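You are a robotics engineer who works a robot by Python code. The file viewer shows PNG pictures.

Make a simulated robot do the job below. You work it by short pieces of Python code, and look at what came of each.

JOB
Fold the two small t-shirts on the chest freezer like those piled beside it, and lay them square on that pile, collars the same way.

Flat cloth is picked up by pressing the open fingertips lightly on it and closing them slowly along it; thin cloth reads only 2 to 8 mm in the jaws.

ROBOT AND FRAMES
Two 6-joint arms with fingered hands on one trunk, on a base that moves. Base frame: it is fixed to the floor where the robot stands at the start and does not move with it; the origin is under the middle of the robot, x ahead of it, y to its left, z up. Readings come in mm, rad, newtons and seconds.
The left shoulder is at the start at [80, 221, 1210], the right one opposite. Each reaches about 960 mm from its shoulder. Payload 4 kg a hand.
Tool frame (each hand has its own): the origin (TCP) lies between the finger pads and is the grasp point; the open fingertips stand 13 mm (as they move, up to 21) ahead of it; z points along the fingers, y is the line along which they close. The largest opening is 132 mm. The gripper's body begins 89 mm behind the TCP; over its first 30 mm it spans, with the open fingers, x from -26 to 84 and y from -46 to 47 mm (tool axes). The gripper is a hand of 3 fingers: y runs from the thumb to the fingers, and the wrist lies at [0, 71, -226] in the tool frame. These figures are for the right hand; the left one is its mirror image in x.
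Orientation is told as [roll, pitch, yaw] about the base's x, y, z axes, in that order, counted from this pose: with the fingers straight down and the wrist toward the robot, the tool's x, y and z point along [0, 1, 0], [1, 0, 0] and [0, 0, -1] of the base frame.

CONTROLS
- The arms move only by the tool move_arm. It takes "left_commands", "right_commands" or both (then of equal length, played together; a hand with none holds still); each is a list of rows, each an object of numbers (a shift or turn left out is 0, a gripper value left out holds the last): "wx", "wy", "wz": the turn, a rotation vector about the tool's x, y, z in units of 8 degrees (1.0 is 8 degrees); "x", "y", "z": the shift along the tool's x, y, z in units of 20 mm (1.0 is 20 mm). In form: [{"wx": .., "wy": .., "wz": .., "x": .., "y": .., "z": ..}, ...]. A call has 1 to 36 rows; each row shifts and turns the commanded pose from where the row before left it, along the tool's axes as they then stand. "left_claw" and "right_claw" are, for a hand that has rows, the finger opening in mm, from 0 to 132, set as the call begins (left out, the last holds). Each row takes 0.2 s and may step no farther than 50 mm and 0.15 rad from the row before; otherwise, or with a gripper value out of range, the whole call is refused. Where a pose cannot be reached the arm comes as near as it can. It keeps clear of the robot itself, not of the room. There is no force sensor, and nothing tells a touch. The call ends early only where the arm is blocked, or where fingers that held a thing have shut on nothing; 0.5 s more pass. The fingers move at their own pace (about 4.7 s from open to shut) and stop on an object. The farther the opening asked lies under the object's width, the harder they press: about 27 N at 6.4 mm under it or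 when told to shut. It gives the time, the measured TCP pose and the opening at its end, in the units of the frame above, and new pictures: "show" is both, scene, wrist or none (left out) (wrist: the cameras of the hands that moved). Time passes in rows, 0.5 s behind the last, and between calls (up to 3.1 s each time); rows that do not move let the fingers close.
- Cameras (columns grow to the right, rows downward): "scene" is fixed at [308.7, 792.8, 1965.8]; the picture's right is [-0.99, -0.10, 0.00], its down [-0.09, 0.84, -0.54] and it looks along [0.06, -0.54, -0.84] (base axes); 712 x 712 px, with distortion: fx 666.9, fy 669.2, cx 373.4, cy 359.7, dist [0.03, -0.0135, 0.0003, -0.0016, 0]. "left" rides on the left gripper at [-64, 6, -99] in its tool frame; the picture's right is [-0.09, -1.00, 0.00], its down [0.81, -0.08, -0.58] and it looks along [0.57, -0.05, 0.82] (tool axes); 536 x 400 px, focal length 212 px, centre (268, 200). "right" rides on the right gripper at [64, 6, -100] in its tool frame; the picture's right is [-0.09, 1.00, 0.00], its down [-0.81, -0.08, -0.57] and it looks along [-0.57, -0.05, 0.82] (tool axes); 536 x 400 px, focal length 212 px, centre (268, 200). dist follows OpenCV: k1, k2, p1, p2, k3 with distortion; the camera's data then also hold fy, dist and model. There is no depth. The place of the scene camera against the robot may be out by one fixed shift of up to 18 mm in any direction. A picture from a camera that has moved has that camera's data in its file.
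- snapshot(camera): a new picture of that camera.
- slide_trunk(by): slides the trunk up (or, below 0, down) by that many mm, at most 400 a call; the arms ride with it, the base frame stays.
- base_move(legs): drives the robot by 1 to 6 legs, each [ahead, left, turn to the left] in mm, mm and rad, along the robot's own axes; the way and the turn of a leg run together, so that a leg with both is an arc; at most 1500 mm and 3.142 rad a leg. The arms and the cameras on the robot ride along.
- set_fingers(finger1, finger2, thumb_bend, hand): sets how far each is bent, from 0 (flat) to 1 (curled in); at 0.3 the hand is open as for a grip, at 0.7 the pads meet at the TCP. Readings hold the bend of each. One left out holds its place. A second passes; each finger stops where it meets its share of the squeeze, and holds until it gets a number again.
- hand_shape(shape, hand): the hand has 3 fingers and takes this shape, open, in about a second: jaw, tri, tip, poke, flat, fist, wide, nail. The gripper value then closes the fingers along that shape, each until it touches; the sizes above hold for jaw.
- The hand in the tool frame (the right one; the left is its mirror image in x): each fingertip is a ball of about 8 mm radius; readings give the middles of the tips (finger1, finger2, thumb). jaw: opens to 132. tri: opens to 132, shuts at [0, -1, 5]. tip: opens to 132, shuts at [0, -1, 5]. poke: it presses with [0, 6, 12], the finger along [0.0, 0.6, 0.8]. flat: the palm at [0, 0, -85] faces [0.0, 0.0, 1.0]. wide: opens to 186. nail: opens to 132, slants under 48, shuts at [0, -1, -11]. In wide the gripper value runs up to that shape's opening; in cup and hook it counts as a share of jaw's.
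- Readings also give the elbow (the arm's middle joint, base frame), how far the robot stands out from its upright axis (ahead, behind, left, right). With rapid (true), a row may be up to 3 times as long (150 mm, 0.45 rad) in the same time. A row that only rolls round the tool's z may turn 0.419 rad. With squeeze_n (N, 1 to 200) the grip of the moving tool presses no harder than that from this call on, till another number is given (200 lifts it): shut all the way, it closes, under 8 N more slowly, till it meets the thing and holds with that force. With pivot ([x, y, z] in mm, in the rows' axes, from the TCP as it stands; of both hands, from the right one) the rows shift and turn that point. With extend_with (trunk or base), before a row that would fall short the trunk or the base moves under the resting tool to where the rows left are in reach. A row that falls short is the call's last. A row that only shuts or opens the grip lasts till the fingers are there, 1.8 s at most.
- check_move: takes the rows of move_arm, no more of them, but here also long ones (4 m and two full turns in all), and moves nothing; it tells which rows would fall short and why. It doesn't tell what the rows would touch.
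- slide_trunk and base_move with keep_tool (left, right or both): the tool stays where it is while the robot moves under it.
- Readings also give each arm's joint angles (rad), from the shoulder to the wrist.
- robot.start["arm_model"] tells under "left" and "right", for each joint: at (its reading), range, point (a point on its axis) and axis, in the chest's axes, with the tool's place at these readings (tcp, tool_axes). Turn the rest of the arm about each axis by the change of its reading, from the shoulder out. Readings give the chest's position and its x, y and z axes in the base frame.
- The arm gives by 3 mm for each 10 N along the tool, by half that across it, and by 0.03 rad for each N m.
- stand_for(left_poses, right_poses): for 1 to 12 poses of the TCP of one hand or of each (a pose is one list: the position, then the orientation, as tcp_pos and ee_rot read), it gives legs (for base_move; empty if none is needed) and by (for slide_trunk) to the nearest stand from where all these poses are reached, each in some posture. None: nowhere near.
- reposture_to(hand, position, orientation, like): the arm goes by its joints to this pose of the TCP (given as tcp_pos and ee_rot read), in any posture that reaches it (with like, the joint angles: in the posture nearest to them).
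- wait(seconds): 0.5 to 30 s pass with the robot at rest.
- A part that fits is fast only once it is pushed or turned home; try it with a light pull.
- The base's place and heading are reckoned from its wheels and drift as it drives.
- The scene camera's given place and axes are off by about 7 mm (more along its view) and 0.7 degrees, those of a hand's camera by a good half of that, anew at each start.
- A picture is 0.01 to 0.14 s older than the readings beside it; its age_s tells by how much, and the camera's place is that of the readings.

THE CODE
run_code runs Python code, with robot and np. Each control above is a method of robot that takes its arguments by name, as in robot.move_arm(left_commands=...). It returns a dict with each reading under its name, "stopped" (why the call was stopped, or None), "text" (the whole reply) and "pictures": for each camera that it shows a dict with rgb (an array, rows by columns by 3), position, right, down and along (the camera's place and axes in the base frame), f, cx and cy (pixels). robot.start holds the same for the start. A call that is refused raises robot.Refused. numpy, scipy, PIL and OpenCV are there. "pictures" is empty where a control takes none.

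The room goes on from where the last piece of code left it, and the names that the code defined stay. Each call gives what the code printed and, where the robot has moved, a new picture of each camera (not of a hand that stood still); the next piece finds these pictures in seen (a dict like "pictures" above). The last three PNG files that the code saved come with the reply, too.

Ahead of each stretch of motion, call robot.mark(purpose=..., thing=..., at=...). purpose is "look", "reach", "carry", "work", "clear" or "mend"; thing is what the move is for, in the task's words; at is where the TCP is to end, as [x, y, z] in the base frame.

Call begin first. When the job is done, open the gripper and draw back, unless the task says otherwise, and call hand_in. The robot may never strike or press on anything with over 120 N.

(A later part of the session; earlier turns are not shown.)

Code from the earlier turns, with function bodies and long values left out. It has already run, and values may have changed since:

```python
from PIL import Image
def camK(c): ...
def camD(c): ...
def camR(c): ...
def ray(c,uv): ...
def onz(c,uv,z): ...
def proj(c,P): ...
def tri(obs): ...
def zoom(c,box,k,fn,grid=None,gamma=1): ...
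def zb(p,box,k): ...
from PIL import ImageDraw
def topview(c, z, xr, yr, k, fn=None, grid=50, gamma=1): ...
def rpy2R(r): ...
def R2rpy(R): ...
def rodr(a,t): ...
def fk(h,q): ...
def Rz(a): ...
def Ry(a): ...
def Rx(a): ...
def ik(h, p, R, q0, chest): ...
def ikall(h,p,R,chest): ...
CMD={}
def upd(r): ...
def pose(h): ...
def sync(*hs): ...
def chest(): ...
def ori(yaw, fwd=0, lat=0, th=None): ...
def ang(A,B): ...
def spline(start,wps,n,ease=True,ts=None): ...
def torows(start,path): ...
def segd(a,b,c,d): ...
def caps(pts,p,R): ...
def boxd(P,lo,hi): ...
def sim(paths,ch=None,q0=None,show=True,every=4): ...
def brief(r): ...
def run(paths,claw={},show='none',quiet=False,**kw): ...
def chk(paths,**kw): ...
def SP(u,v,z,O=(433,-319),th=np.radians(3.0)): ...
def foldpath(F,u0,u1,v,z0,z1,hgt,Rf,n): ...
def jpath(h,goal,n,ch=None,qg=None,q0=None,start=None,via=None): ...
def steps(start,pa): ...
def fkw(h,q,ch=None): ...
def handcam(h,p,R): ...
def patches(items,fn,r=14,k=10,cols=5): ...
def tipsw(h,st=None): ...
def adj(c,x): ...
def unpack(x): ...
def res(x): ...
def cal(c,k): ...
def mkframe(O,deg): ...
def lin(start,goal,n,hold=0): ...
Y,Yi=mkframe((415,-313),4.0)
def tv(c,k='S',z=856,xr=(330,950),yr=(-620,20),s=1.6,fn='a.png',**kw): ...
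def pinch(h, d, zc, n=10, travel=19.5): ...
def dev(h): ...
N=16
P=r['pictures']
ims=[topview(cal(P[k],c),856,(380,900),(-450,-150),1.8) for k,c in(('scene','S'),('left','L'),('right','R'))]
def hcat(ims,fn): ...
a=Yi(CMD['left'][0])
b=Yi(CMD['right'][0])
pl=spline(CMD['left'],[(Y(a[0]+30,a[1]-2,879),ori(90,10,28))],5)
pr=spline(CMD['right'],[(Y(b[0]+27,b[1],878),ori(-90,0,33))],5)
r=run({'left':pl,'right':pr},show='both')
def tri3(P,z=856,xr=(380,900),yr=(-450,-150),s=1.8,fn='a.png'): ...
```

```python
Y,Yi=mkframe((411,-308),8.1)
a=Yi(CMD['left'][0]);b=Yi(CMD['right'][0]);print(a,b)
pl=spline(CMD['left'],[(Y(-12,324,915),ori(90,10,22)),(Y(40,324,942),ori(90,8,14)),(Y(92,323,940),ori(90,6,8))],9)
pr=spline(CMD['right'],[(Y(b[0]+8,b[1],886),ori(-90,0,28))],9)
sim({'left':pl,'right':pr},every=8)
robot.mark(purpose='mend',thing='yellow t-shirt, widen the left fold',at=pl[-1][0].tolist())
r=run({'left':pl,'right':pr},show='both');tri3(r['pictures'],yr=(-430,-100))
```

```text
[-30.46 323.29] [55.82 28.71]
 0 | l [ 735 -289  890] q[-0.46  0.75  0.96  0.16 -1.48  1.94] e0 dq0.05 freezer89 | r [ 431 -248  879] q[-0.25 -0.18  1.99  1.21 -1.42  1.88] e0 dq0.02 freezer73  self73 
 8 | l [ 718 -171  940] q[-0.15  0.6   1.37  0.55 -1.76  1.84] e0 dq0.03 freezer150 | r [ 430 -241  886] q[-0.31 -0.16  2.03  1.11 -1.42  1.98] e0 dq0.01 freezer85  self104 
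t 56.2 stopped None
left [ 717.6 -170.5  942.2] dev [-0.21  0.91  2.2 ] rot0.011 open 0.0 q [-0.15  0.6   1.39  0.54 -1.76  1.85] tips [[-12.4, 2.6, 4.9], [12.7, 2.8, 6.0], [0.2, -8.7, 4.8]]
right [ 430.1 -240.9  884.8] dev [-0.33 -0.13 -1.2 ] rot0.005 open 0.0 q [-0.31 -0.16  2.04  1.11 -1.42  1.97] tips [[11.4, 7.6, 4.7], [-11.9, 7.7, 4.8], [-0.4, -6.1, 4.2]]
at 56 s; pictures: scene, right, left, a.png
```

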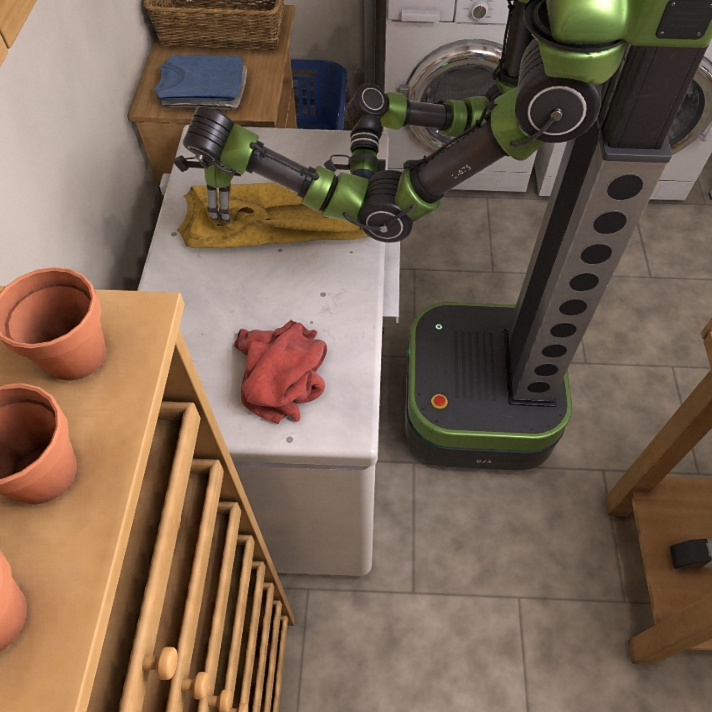

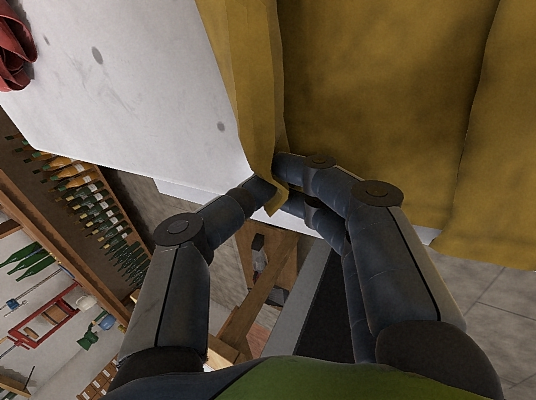

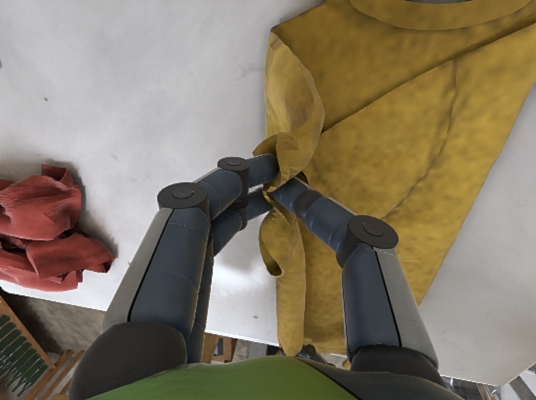

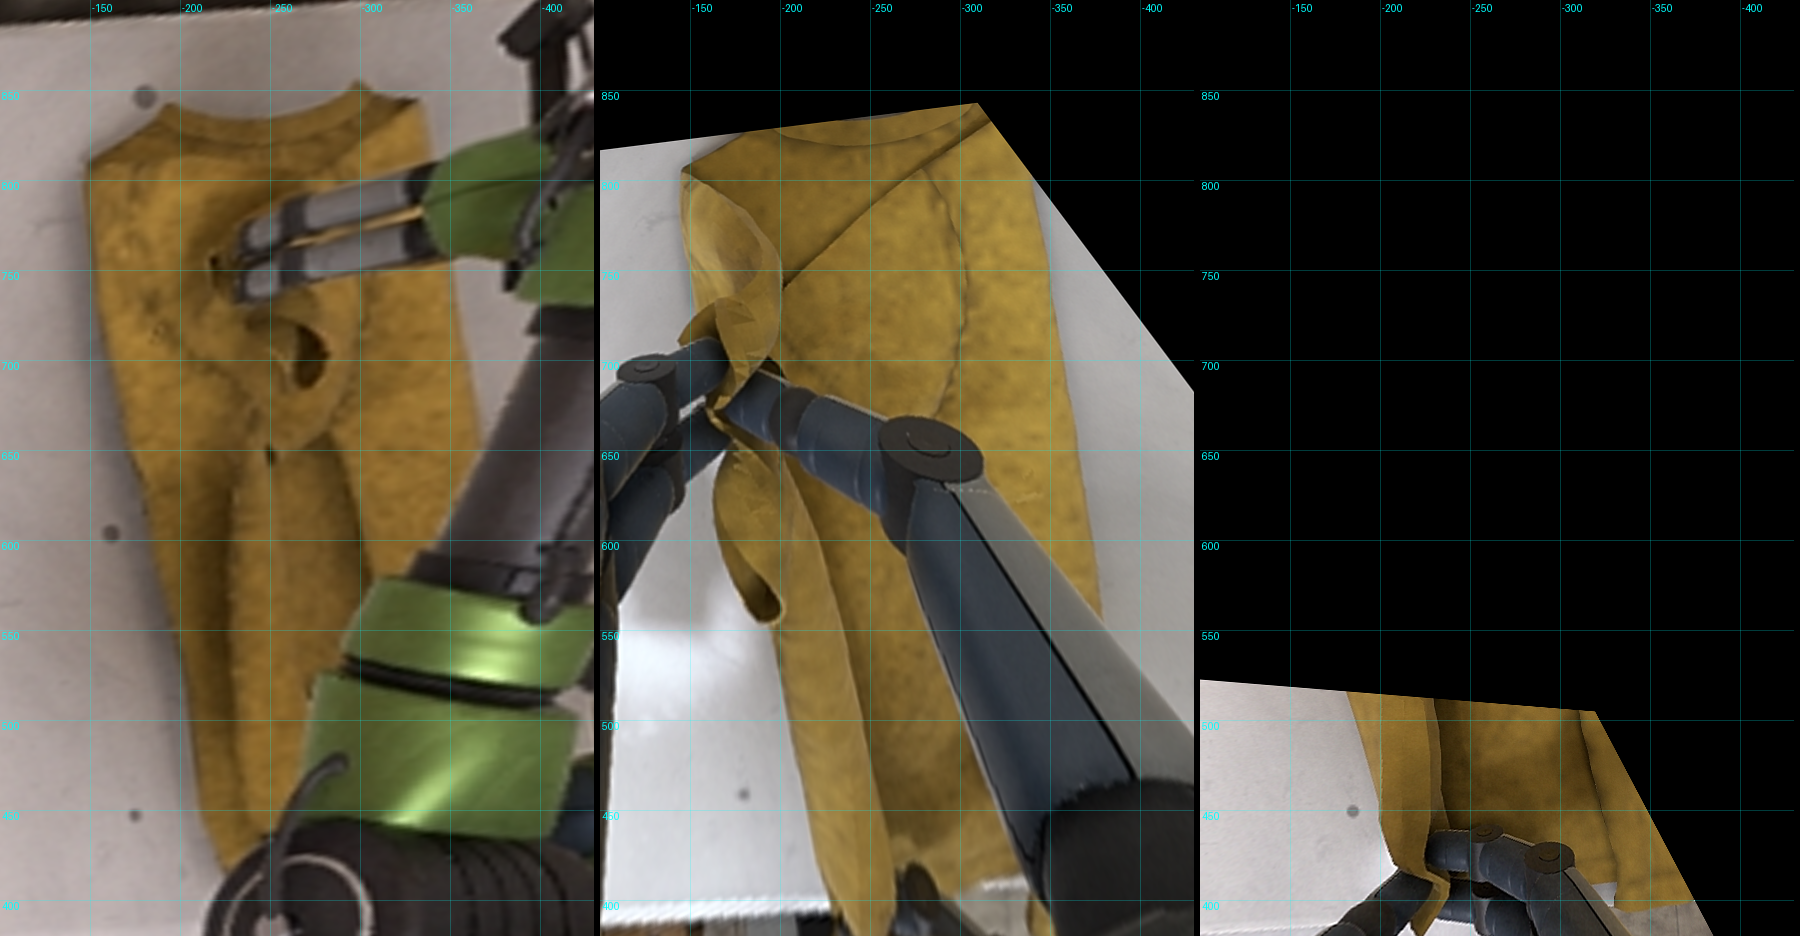

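```python
pl=spline(CMD['left'],[(Y(55,323,922),ori(90,7,15)),(Y(24,323,898),ori(90,8,22)),(Y(4,323,878),ori(90,9,28))],8)
pr=spline(CMD['right'],[(Y(52,27,878),ori(-90,0,33))],8)
robot.mark(purpose='work',thing='yellow t-shirt, fold the left side in',at=pl[-1][0].tolist())
r=run({'left':pl,'right':pr},show='both');tri3(r['pictures'],yr=(-430,-130))
```

```text
t 58.2 stopped None
left [ 730.6 -257.8  879.9] dev [0.39 0.73 1.9 ] rot0.006 open 0.0 q [-0.43  0.71  1.01  0.14 -1.51  1.92] tips [[-12.3, 3.8, 5.1], [12.7, 2.8, 6.0], [0.2, -8.7, 4.8]]
right [ 430.2 -254.   876.6] dev [-0.2  -1.29 -1.4 ] rot0.007 open 0.0 q [-0.23 -0.2   2.    1.23 -1.43  1.86] tips [[11.4, 7.6, 4.7], [-11.9, 7.7, 4.8], [-0.4, -6.1, 4.2]]
at 58 s; pictures: scene, right, left, a.png
```

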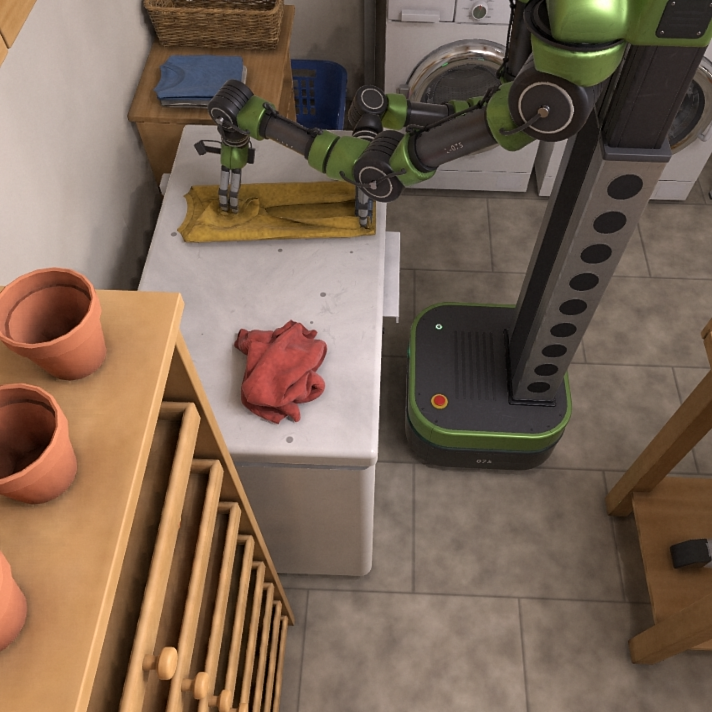

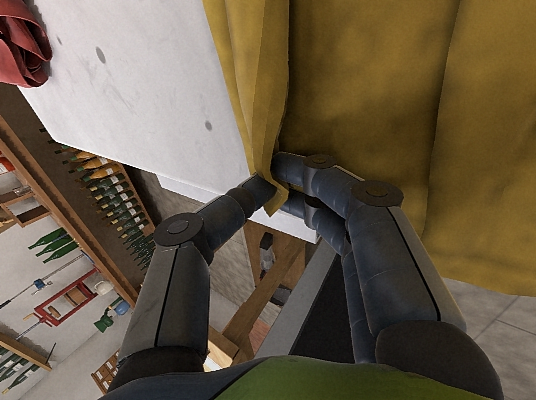

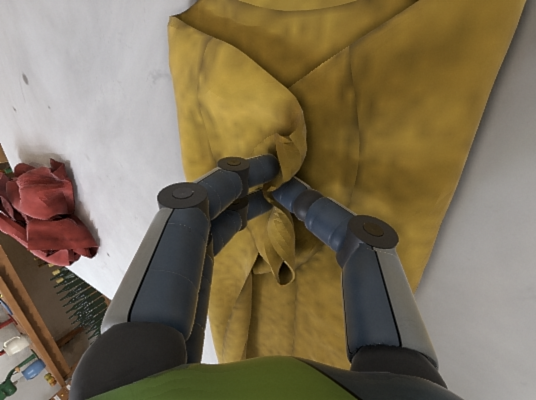

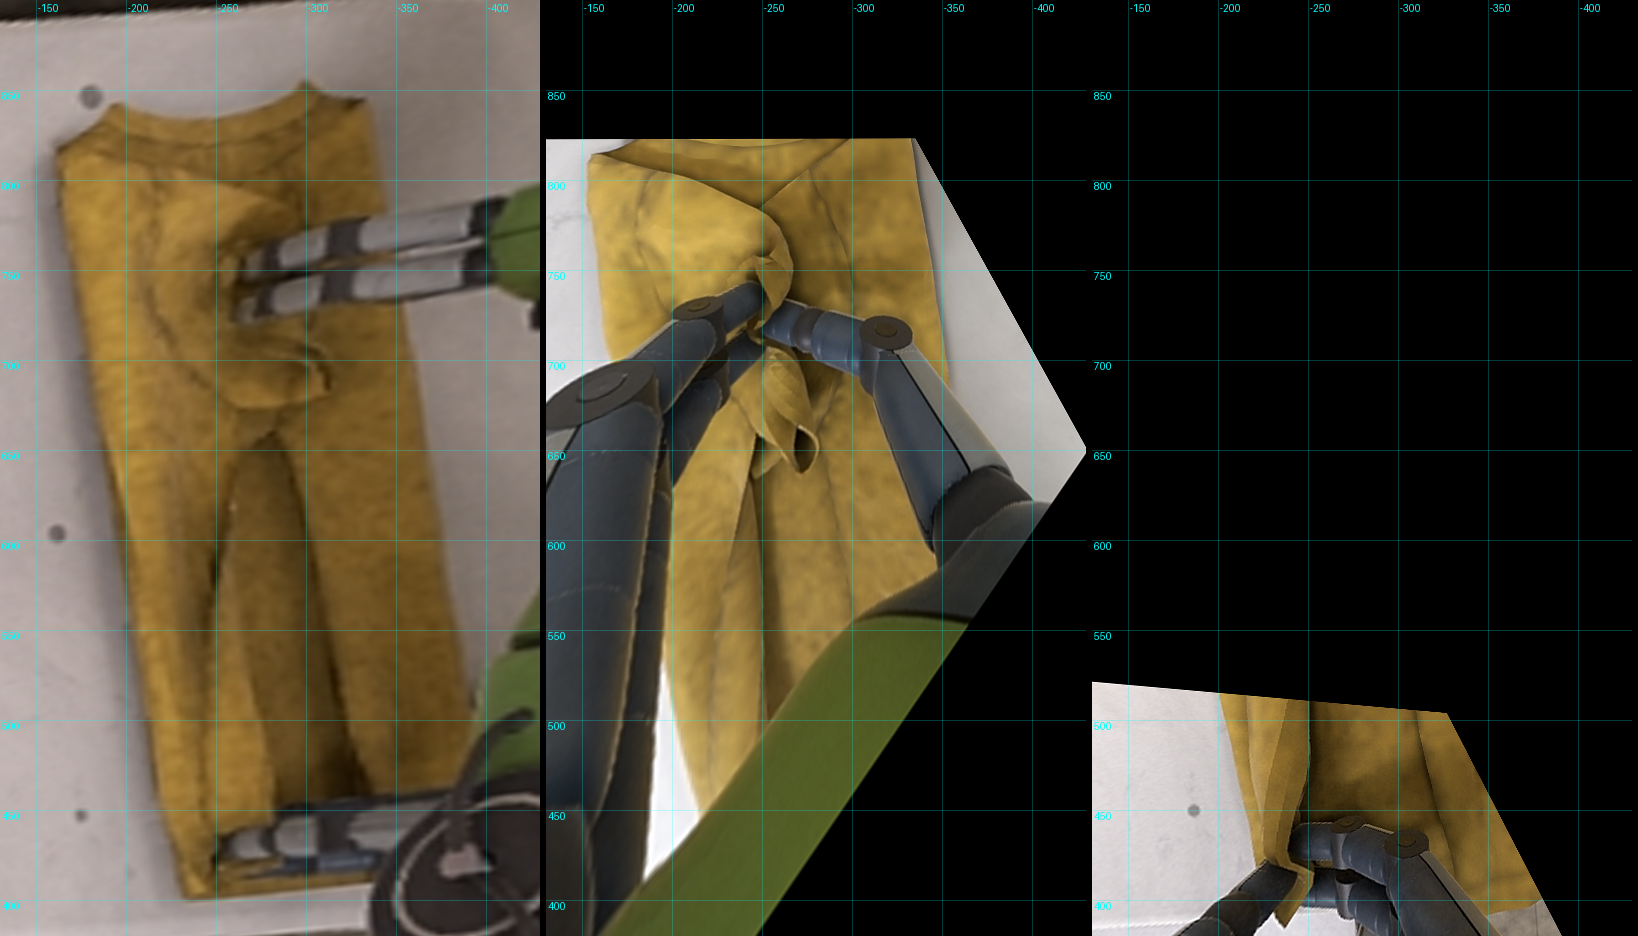

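```python
pl=spline(CMD['left'],[(Y(-14,323,881),ori(90,7,12))],6)
pr=spline(CMD['right'],[(Y(34,27,880),ori(-90,0,12))],6)
pl+=spline(pl[-1],[(Y(-40,323,877),ori(90,6,8)),(Y(-85,327,877),ori(90,8,5)),(Y(-100,315,915),ori(90,12,3))],9)
pr+=spline(pr[-1],[(Y(12,27,892),ori(-90,0,8)),(Y(-20,30,930),ori(-90,8,3))],9)
sim({'left':pl,'right':pr},every=5)
robot.mark(purpose='clear',thing='yellow t-shirt, left side',at=pl[-1][0].tolist())
r=run({'left':pl,'right':pr},{'left':36,'right':36},show='both');tri3(r['pictures'],yr=(-430,-130))
```

```text
0 | l [ 731 -261  878] q[-0.41  0.7   1.    0.18 -1.5   1.91] e0 dq0.04 freezer78 | r [ 431 -255  878] q[-0.25 -0.18  2.01  1.18 -1.44  1.9 ] e0 dq0.05 freezer75  self73 
 5 | l [ 733 -276  881] q[-0.34  0.68  1.07  0.43 -1.48  1.88] e0 dq0.03 freezer90 | r [ 433 -271  880] q[-0.38 -0.11  2.09  0.82 -1.55  2.12] e0 dq0.04 freezer90  self65 
10 | l [ 746 -342  877] q[-0.4   0.75  0.9   0.52 -1.32  1.88] e0 dq0.04 freezer88 | r [ 439 -305  903] q[-0.35 -0.11  2.2   0.74 -1.67  2.14] e0 dq0.03 freezer115  self59 
14 | l [ 737 -363  915] q[-0.43  0.69  1.12  0.51 -1.37  1.94] e0 dq0.06 freezer124 | r [ 444 -324  930] q[-0.35 -0.12  2.3   0.66 -1.72  2.13] e0 dq0.02 freezer141  self43 
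t 61.9 stopped None
left [ 737.9 -362.5  917. ] dev [0.95 0.12 2.  ] rot0.009 open 37.7 q [-0.44  0.68  1.14  0.5  -1.37  1.95] tips [[-11.7, 26.1, 5.9], [11.6, 26.5, 5.0], [-0.4, -27.0, 3.6]]
right [ 443.1 -324.6  928.5] dev [-0.42 -1.03 -1.5 ] rot0.007 open 36.3 q [-0.34 -0.13  2.31  0.66 -1.72  2.11] tips [[12.2, 25.0, 4.5], [-11.6, 26.6, 6.4], [0.3, -26.8, 3.1]]
at 62 s; pictures: scene, right, left, a.png
```

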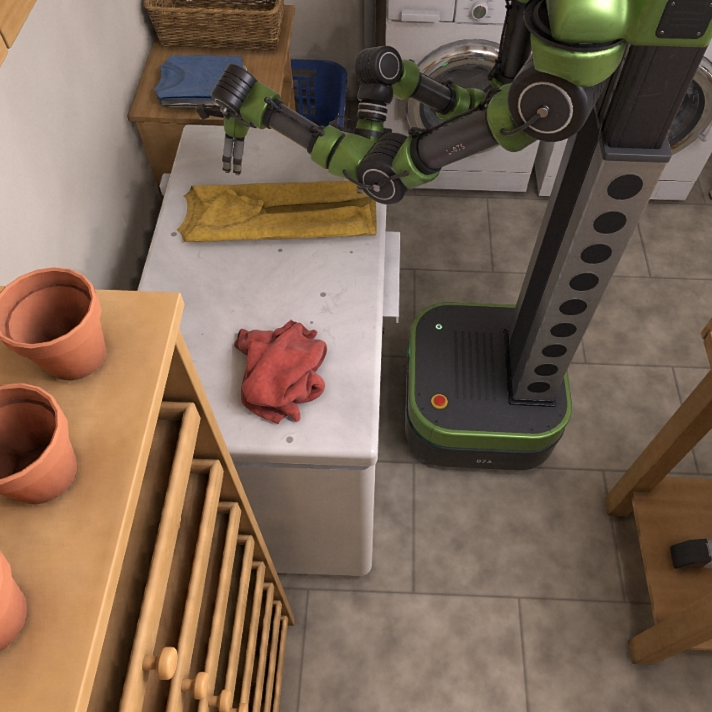

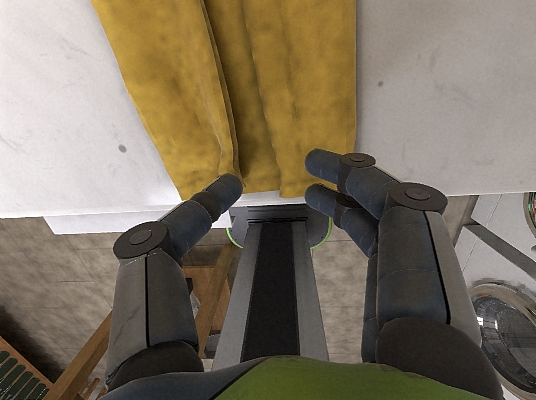

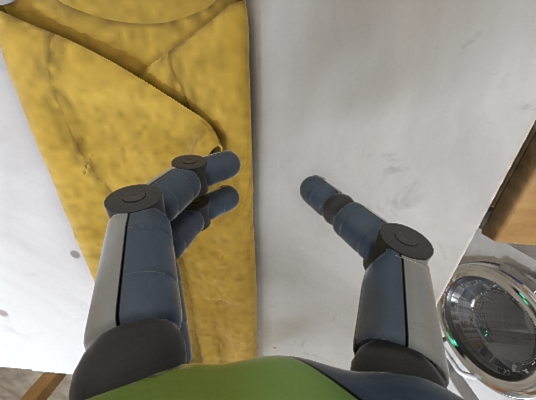

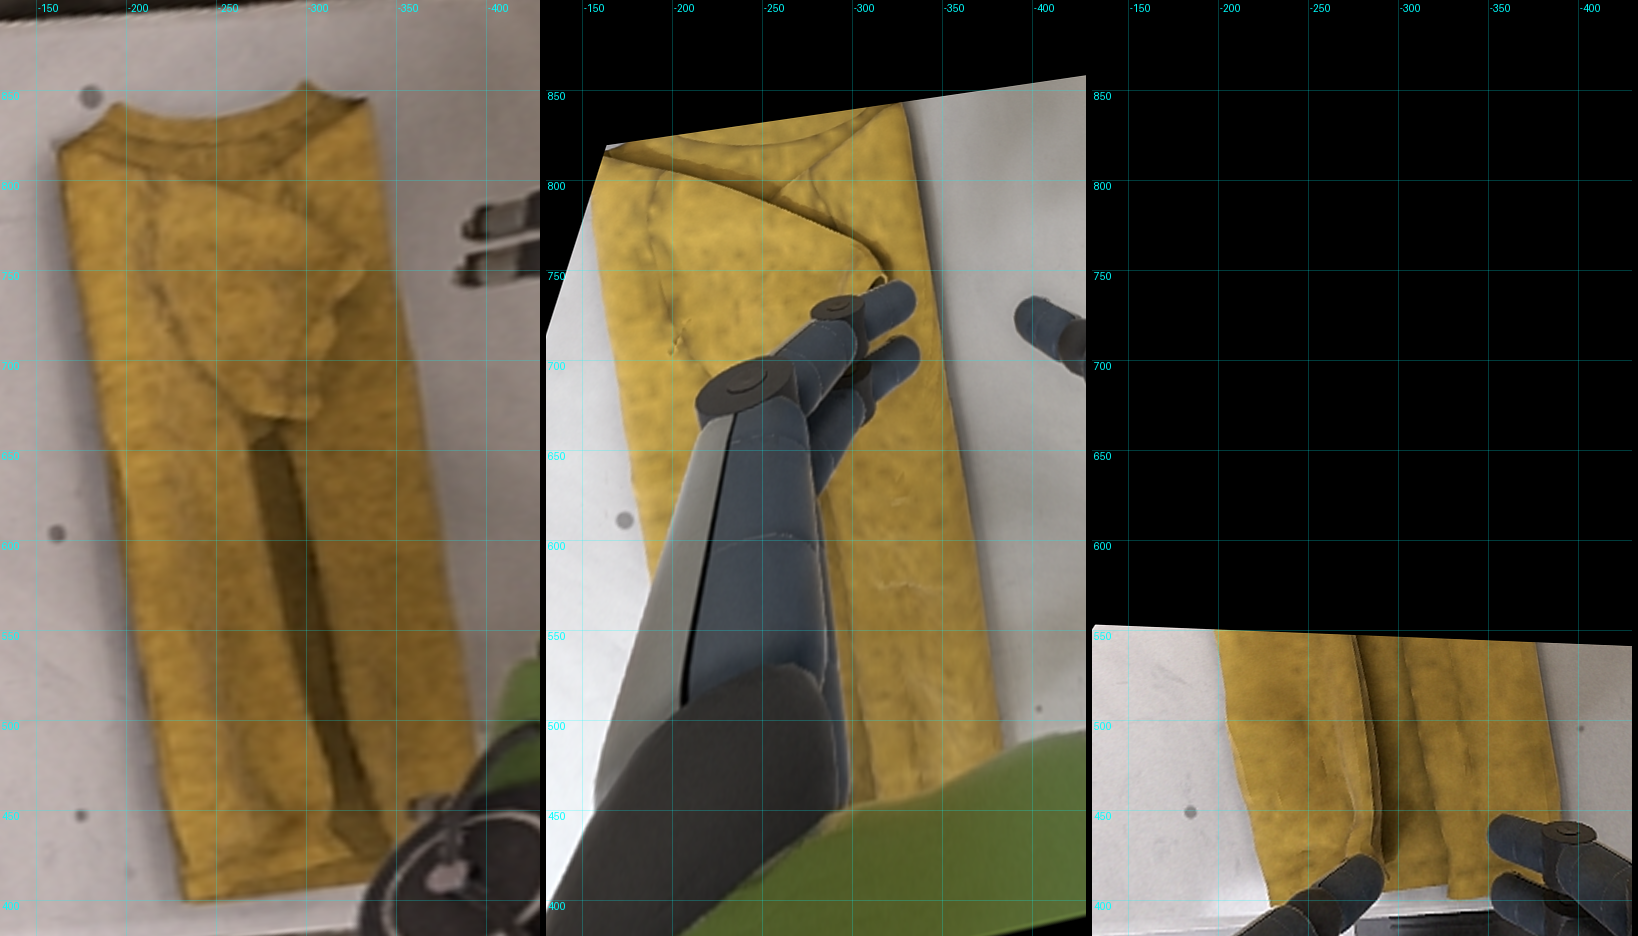

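```python
sync()
THY=np.radians(8.1)
def oriT(yaw,fwd=0,lat=0,tilt=0,th=None): return ori(yaw,fwd,lat,th)@Rx(np.radians(tilt))
def hempath(F,u,v0,v1,z0,z1,hgt,Rf,n):
    return foldpath(lambda a,b,z:F(b,a,z),v0,v1,u,z0,z1,hgt,Rf,n)
for tz,yl,yr in[(1360,135,-145),(1290,135,-145),(1290,145,-150)]:
    ch=chest()[:2]+(tz,chest()[3]);print(tz,yl,yr)
    pl=hempath(Y,52,24,390,866,895,130,lambda t:oriT(yl,-15*t+12*np.sin(np.pi*t),0,5,THY),12)
    pr=hempath(Y,-63,20,390,866,895,130,lambda t:oriT(yr,-15*t+12*np.sin(np.pi*t),0,5,THY),12)
    sim({'left':[(Y(52,24,866),oriT(yl,0,0,5,THY))]+pl,'right':[(Y(-63,20,866),oriT(yr,0,0,5,THY))]+pr},ch,{'left':[-.3,0,0,2,.5,-1.5,2.8],'right':[-.3,0,0,2,.5,-1.5,2.8]},every=4)
```

```text
1360 135 -145
 0 | l [ 427 -253  866] q[-0.52 -0.29  2.24  0.14 -1.19  2.96] e0 dq0.36 freezer78 | r [ 440 -368  866] q[-0.34 -0.33  2.28  0.27 -1.21  2.78] e0 dq0.33 freezer78  self31 
 4 | l [ 519 -240  980] q[-0.39  0.03  2.29  0.19 -1.49  2.87] e0 dq0.12 freezer172 | r [ 532 -354  980] q[-0.28  0.01  2.3   0.28 -1.5   2.8 ] e0 dq0.13 freezer176  self31 
 8 | l [ 698 -215  991] q[-0.21  0.49  1.68  0.35 -1.47  2.75] e0 dq0.21 freezer133 | r [ 713 -329  991] q[-0.2   0.51  1.65  0.35 -1.46  2.74] e0 dq0.22 freezer137  self31 
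12 | l [ 790 -202  895] q[-0.14  0.89  0.7   0.47 -1.17  2.57] e0 dq0.26 freezer105 | r [ 806 -315  895] q[-0.18  0.98  0.53  0.43 -1.09  2.56] e0 dq0.33 freezer105  self31 
1290 135 -145
 0 | l [ 427 -253  866] q[-0.52 -0.2   2.4   0.13 -1.42  2.99] e0 dq0.40 freezer78 | r [ 440 -368  866] q[-0.34 -0.24  2.43  0.25 -1.44  2.85] e0 dq0.43 freezer78  self31 
 4 | l [ 519 -240  980] q[-0.39  0.18  2.38  0.19 -1.72  2.92] e0 dq0.13 freezer97 | r [ 532 -354  980] q[-0.28  0.16  2.39  0.28 -1.72  2.87] e0 dq0.14 freezer99  self31 
 8 | l [ 698 -215  991] q[-0.21  0.59  1.74  0.35 -1.62  2.8 ] e0 dq0.20 freezer83 | r [ 713 -329  991] q[-0.2   0.61  1.71  0.34 -1.61  2.79] e0 dq0.22 freezer88  self31 
12 | l [ 790 -202  895] q[-0.14  0.89  0.9   0.45 -1.35  2.66] e0 dq0.20 freezer105 | r [ 806 -315  895] q[-0.18  0.95  0.78  0.39 -1.3   2.66] e0 dq0.23 freezer105  self31 
1290 145 -150
 0 | l [ 427 -253  866] q[-0.47 -0.23  2.4   0.14 -1.38  3.  ] e28 dq0.40 freezer78 | r [ 440 -368  866] q[-0.37 -0.25  2.44  0.17 -1.42  2.94] e0 dq0.44 freezer78  self29 !!
 1 | l [ 439 -251  891] q[-0.47 -0.17  2.43  0.12 -1.45  3.  ] e27 dq0.07 freezer102 | r [ 452 -366  891] q[-0.36 -0.19  2.46  0.17 -1.49  2.94] e0 dq0.07 freezer102  self29 !!
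 2 | l [ 457 -249  920] q[-0.47 -0.08  2.45  0.08 -1.54  3.  ] e23 dq0.09 freezer131 | r [ 470 -363  920] q[-0.35 -0.1   2.48  0.18 -1.57  2.94] e0 dq0.09 freezer131  self29 !!
 3 | l [ 484 -245  951] q[-0.46  0.04  2.44  0.06 -1.63  3.  ] e17 dq0.12 freezer138 | r [ 497 -359  951] q[-0.33  0.02  2.46  0.19 -1.65  2.94] e0 dq0.12 freezer143  self29 !!
 4 | l [ 519 -240  980] q[-0.43  0.16  2.39  0.05 -1.69  3.  ] e10 dq0.13 freezer102 | r [ 532 -354  980] q[-0.3   0.16  2.4   0.2  -1.71  2.93] e0 dq0.14 freezer102  self29 !!
 5 | l [ 562 -234 1001] q[-0.38  0.29  2.29  0.08 -1.72  3.  ] e3 dq0.13 freezer74 | r [ 575 -348 1001] q[-0.28  0.29  2.29  0.22 -1.73  2.92] e0 dq0.13 freezer72  self29 !!
 8 | l [ 698 -215  991] q[-0.23  0.58  1.77  0.21 -1.6   2.94] e0 dq0.20 freezer80 | r [ 713 -329  991] q[-0.22  0.6   1.72  0.28 -1.59  2.86] e0 dq0.22 freezer86  self29 
12 | l [ 790 -202  895] q[-0.16  0.86  0.96  0.32 -1.33  2.84] e0 dq0.19 freezer105 | r [ 806 -315  895] q[-0.19  0.94  0.82  0.33 -1.29  2.76] e0 dq0.22 freezer105  self29
at 62 s; pictures: none, as the robot has not moved
```

```python
RL=oriT(132,0,0,5,THY);RR=oriT(-138,0,0,5,THY)
gl=(Y(64,14,880),RL);gr=(Y(-74,9,880),RR)
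pl=spline(CMD['left'],[((700,-280,945),oriT(98,10,0,0,THY)),((560,-200,950),oriT(115,6,0,3,THY)),(gl[0]+[8,5,30],RL),gl],18,ts=[.25,.55,.85,1])
pr=spline(CMD['right'],[((440,-385,930),oriT(-112,5,0,2,THY)),(gr[0]+[0,-5,30],RR),gr],18,ts=[.4,.8,1])
sim({'left':pl,'right':pr},every=3);print(steps(CMD['left'],pl))
```

```text
0 | l [ 737 -351  922] q[-0.42  0.67  1.18  0.51 -1.38  1.97] e0 dq0.04 freezer131 | r [ 443 -332  929] q[-0.32 -0.13  2.31  0.67 -1.72  2.12] e0 dq0.02 freezer140  self56 
 3 | l [ 717 -305  940] q[-0.35  0.57  1.4   0.52 -1.46  2.08] e0 dq0.09 freezer148 | r [ 442 -361  930] q[-0.24 -0.17  2.35  0.67 -1.72  2.15] e0 dq0.03 freezer141  self102 
 6 | l [ 660 -243  948] q[-0.25  0.37  1.73  0.53 -1.53  2.24] e0 dq0.14 freezer123 | r [ 440 -384  930] q[-0.17 -0.2   2.38  0.65 -1.69  2.22] e0 dq0.03 freezer141  self156 
 9 | l [ 550 -200  950] q[-0.2   0.08  2.14  0.5  -1.57  2.45] e0 dq0.11 freezer155 | r [ 436 -385  925] q[-0.2  -0.25  2.4   0.55 -1.57  2.41] e0 dq0.07 freezer137  self127 
12 | l [ 444 -229  924] q[-0.39 -0.2   2.36  0.3  -1.41  2.76] e0 dq0.11 freezer135 | r [ 430 -385  912] q[-0.24 -0.3   2.4   0.42 -1.43  2.61] e0 dq0.07 freezer124  self73 
15 | l [ 418 -241  895] q[-0.47 -0.29  2.34  0.21 -1.29  2.88] e0 dq0.03 freezer107 | r [ 430 -382  893] q[-0.25 -0.33  2.36  0.4  -1.35  2.63] e0 dq0.03 freezer104  self59 
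17 | l [ 416 -243  880] q[-0.48 -0.31  2.31  0.2  -1.24  2.88] e0 dq0.02 freezer92 | r [ 430 -380  880] q[-0.26 -0.34  2.33  0.4  -1.31  2.62] e0 dq0.02 freezer92  self56 
(np.float64(43.00461160482139), 0.07260640195561939)
at 62 s; pictures: none, as the robot has not moved
```

```python
robot.mark(purpose='reach',thing='yellow t-shirt, hem corners',at=gl[0].tolist())
r=run({'left':pl,'right':pr},{'left':52,'right':52},show='both')
def tipsview(P,z,xr,yr,s=4,fn='a.png',keys=(('left','L'),('right','R'))):
    ims=[]
    for k,c in keys:
        im=topview(cal(P[k],c),z,xr,yr,s,grid=20);d=ImageDraw.Draw(im)
        for h in('left','right'):
            for t in tipsw(h):
                x=(yr[1]-t[1])*s;y=(xr[1]-t[0])*s;d.ellipse([x-8*s,y-8*s,x+8*s,y+8*s],outline=(255,0,255))
        ims.append(im)
    hcat(ims,fn)
tipsview(r['pictures'],855,(350,520),(-430,-190),3.2)
```

```text
t 66.7 stopped None
left [ 416.1 -241.3  880.9] dev [0.26 1.37 0.9 ] rot0.006 open 52.2 q [-0.48 -0.3   2.31  0.2  -1.25  2.88] tips [[-12.6, 34.9, 5.5], [12.0, 34.0, 5.0], [-0.4, -34.9, 4.3]]
right [ 430.7 -380.4  880.4] dev [ 0.36 -0.41  0.4 ] rot0.005 open 51.1 q [-0.25 -0.34  2.33  0.4  -1.31  2.62] tips [[11.4, 34.0, 4.6], [-11.9, 33.6, 5.6], [-0.2, -35.5, 3.4]]
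at 67 s; pictures: scene, right, left, a.png
```

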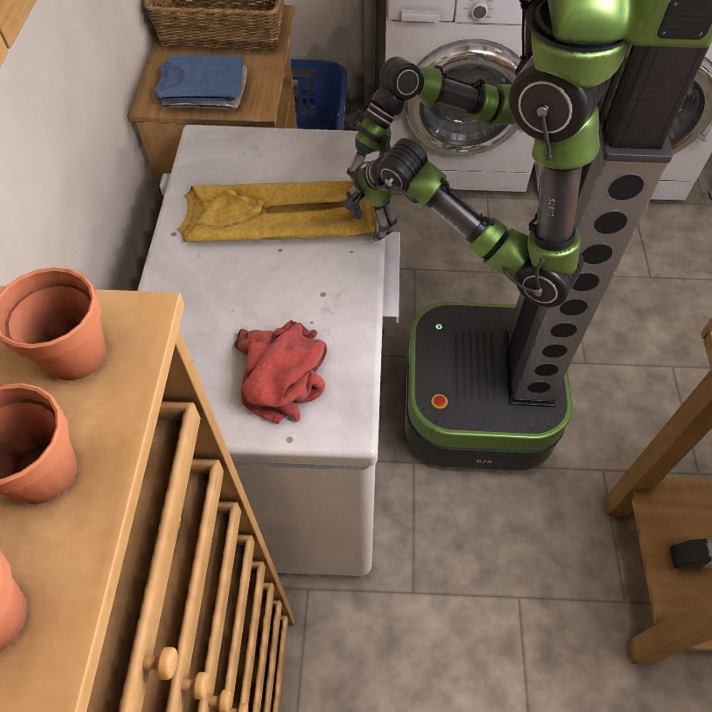

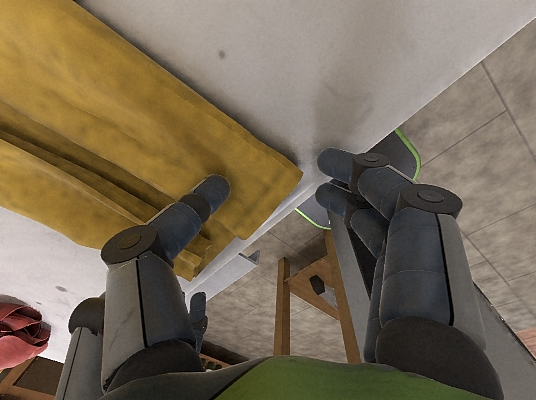

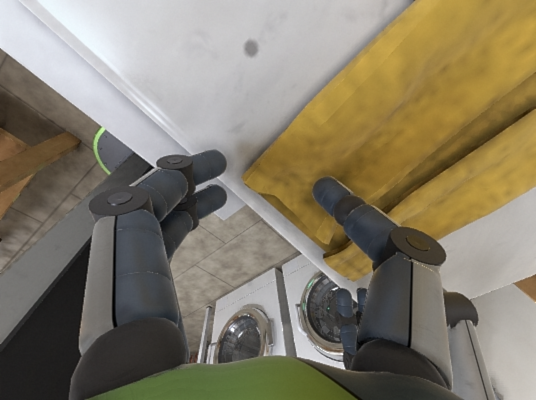

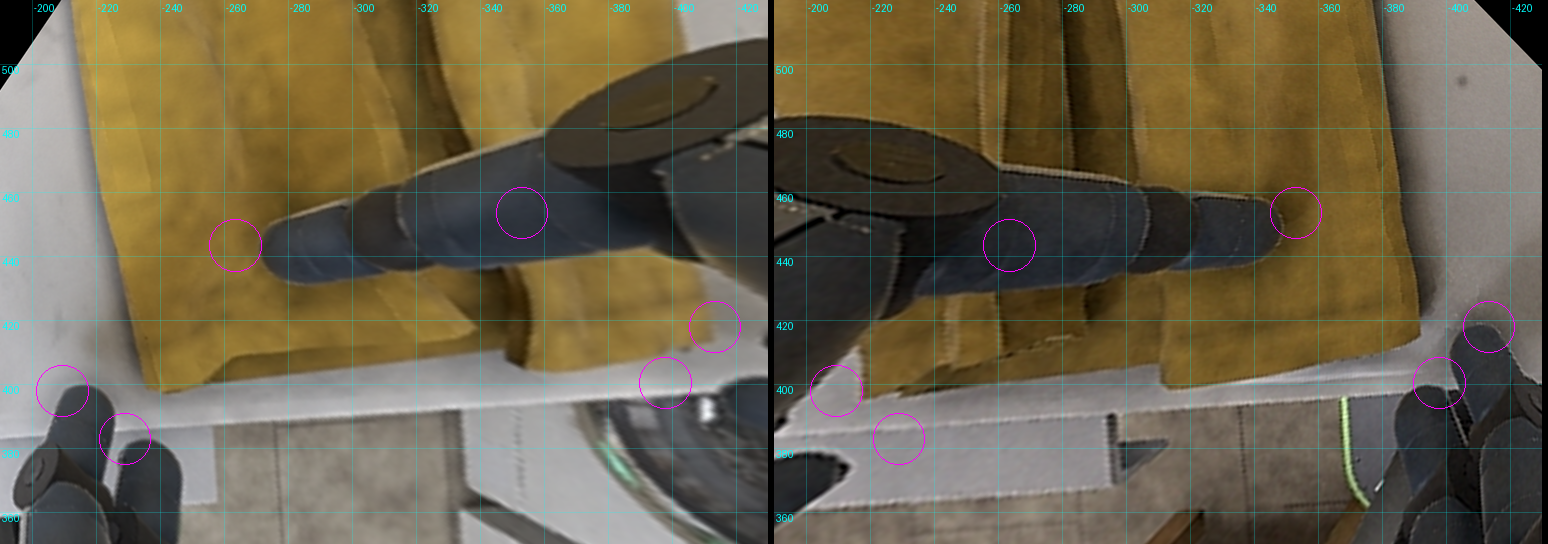

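```python
def hz(v): v=np.array(v,float);v[2]=0;return v/np.linalg.norm(v)
pl=[(p+[-2,-3.5,0],R) for p,R in pinch('left',-hz(RL[:,1]),863.5,n=11,travel=20)]
pr=[(p+[-1,2,0],R) for p,R in pinch('right',-hz(RR[:,1]),863.5,n=11,travel=20)]
robot.mark(purpose='work',thing='yellow t-shirt, pinch the hem corners',at=pl[-1][0].tolist())
r=run({'left':pl,'right':pr},{'left':0,'right':0},show='both')
def handzoom(r,box=(170,90,370,260),k=4,fn='a.png',gamma=0.8):
    ims=[]
    for h in('left','right'):
        if h in r['pictures']:
            a=(255*(r['pictures'][h]['rgb']/255.)**gamma).astype(np.uint8);ims.append(Image.fromarray(a).crop(box).resize((int((box[2]-box[0])*k),int((box[3]-box[1])*k)),Image.BICUBIC))
    hcat(ims,fn)
handzoom(r)
```

```text
t 69.4 stopped None
left [ 429.  -258.4  866.1] dev [-0.19  0.59  3.5 ] rot0.004 open 8.5 q [-0.52 -0.27  2.23  0.18 -1.2   2.91] tips [[-11.6, 6.3, 6.2], [12.3, 26.5, 4.7], [0.5, -8.4, 3.9]]
right [ 441.9 -363.2  866.7] dev [-0.27 -0.55  3.6 ] rot0.007 open 0.0 q [-0.3  -0.31  2.27  0.37 -1.26  2.65] tips [[12.2, 3.8, 7.2], [-11.4, 6.7, 7.3], [0.5, -13.6, 4.6]]
at 69 s; pictures: scene, right, left, a.png
```

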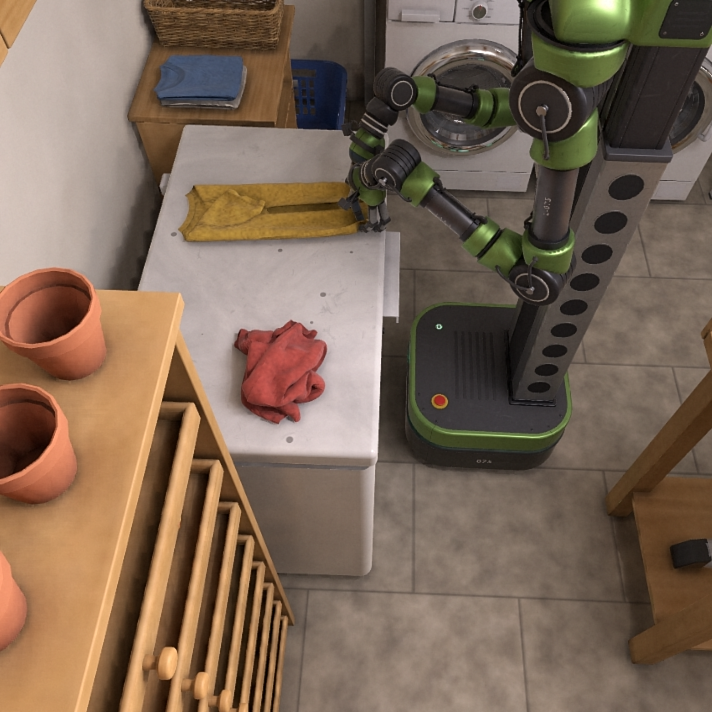

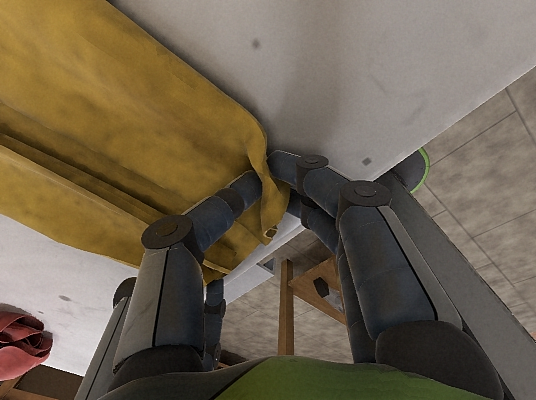

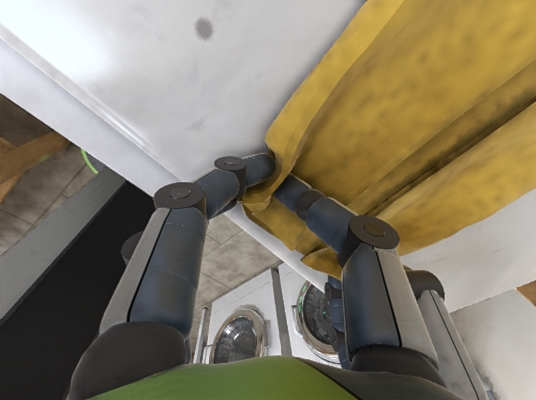

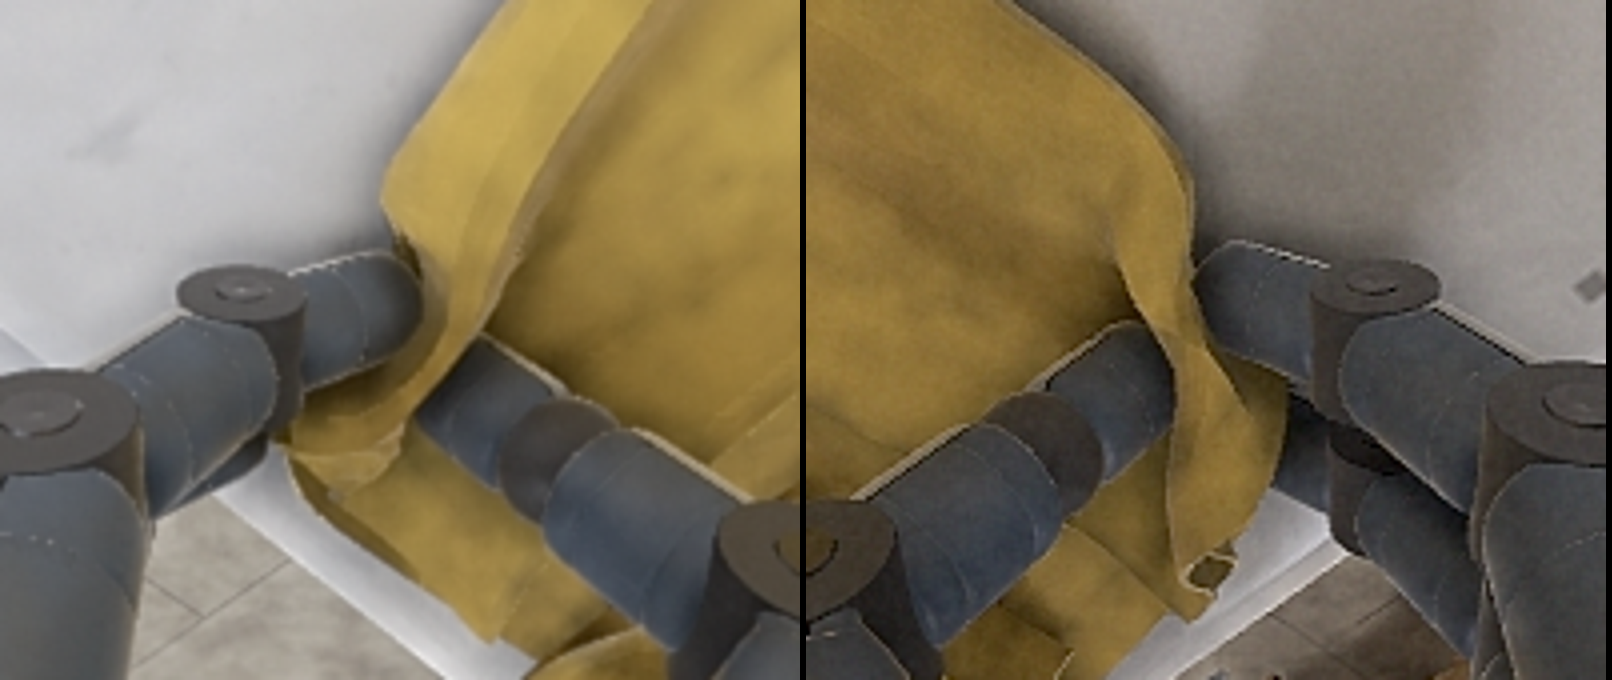

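```python
a=Yi(CMD['left'][0]);b=Yi(CMD['right'][0]);print(a,b)
def Rh(yaw,f): return oriT(yaw,f,0,5,THY)
pl=spline(CMD['left'],[(Y(a[0],a[1]+2,880),Rh(132,0)),(Y(a[0]+1,a[1]+30,930),Rh(131,3))],8)
pr=spline(CMD['right'],[(Y(b[0],b[1]+2,880),Rh(-138,0)),(Y(b[0]-1,b[1]+30,930),Rh(-138,3))],8)
sim({'left':pl,'right':pr},every=7)
robot.mark(purpose='work',thing='yellow t-shirt, fold the hem up to the shoulders',at=Y(0,385,895).tolist())
r=run({'left':pl,'right':pr},show='both');zoom(r['pictures']['scene'],(165,140,405,260),6,'b.png',20)
```

```text
[45.95 24.91] [-58.5   23.15]
 0 | l [ 430 -259  869] q[-0.51 -0.26  2.23  0.18 -1.21  2.91] e0 dq0.01 freezer80 | r [ 443 -363  869] q[-0.31 -0.29  2.26  0.37 -1.27  2.65] e0 dq0.02 freezer81  self22 
 7 | l [ 459 -254  930] q[-0.47 -0.15  2.32  0.2  -1.37  2.87] e0 dq0.01 freezer141 | r [ 472 -359  930] q[-0.29 -0.17  2.34  0.36 -1.42  2.68] e0 dq0.02 freezer141  self24 
t 71.5 stopped None
left [ 459.2 -252.7  930.6] dev [0.45 1.08 0.6 ] rot0.006 open 5.5 q [-0.47 -0.15  2.33  0.2  -1.38  2.87] tips [[-12.7, 8.1, 6.4], [11.7, 12.4, 0.2], [0.1, -5.2, 1.8]]
right [ 472.5 -360.1  930.8] dev [ 0.49 -0.69  0.8 ] rot0.003 open 0.0 q [-0.28 -0.18  2.36  0.36 -1.42  2.69] tips [[12.1, 3.4, 6.2], [-11.3, 6.7, 6.4], [-0.3, -12.5, 3.6]]
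at 72 s; pictures: scene, right, left, b.png
```

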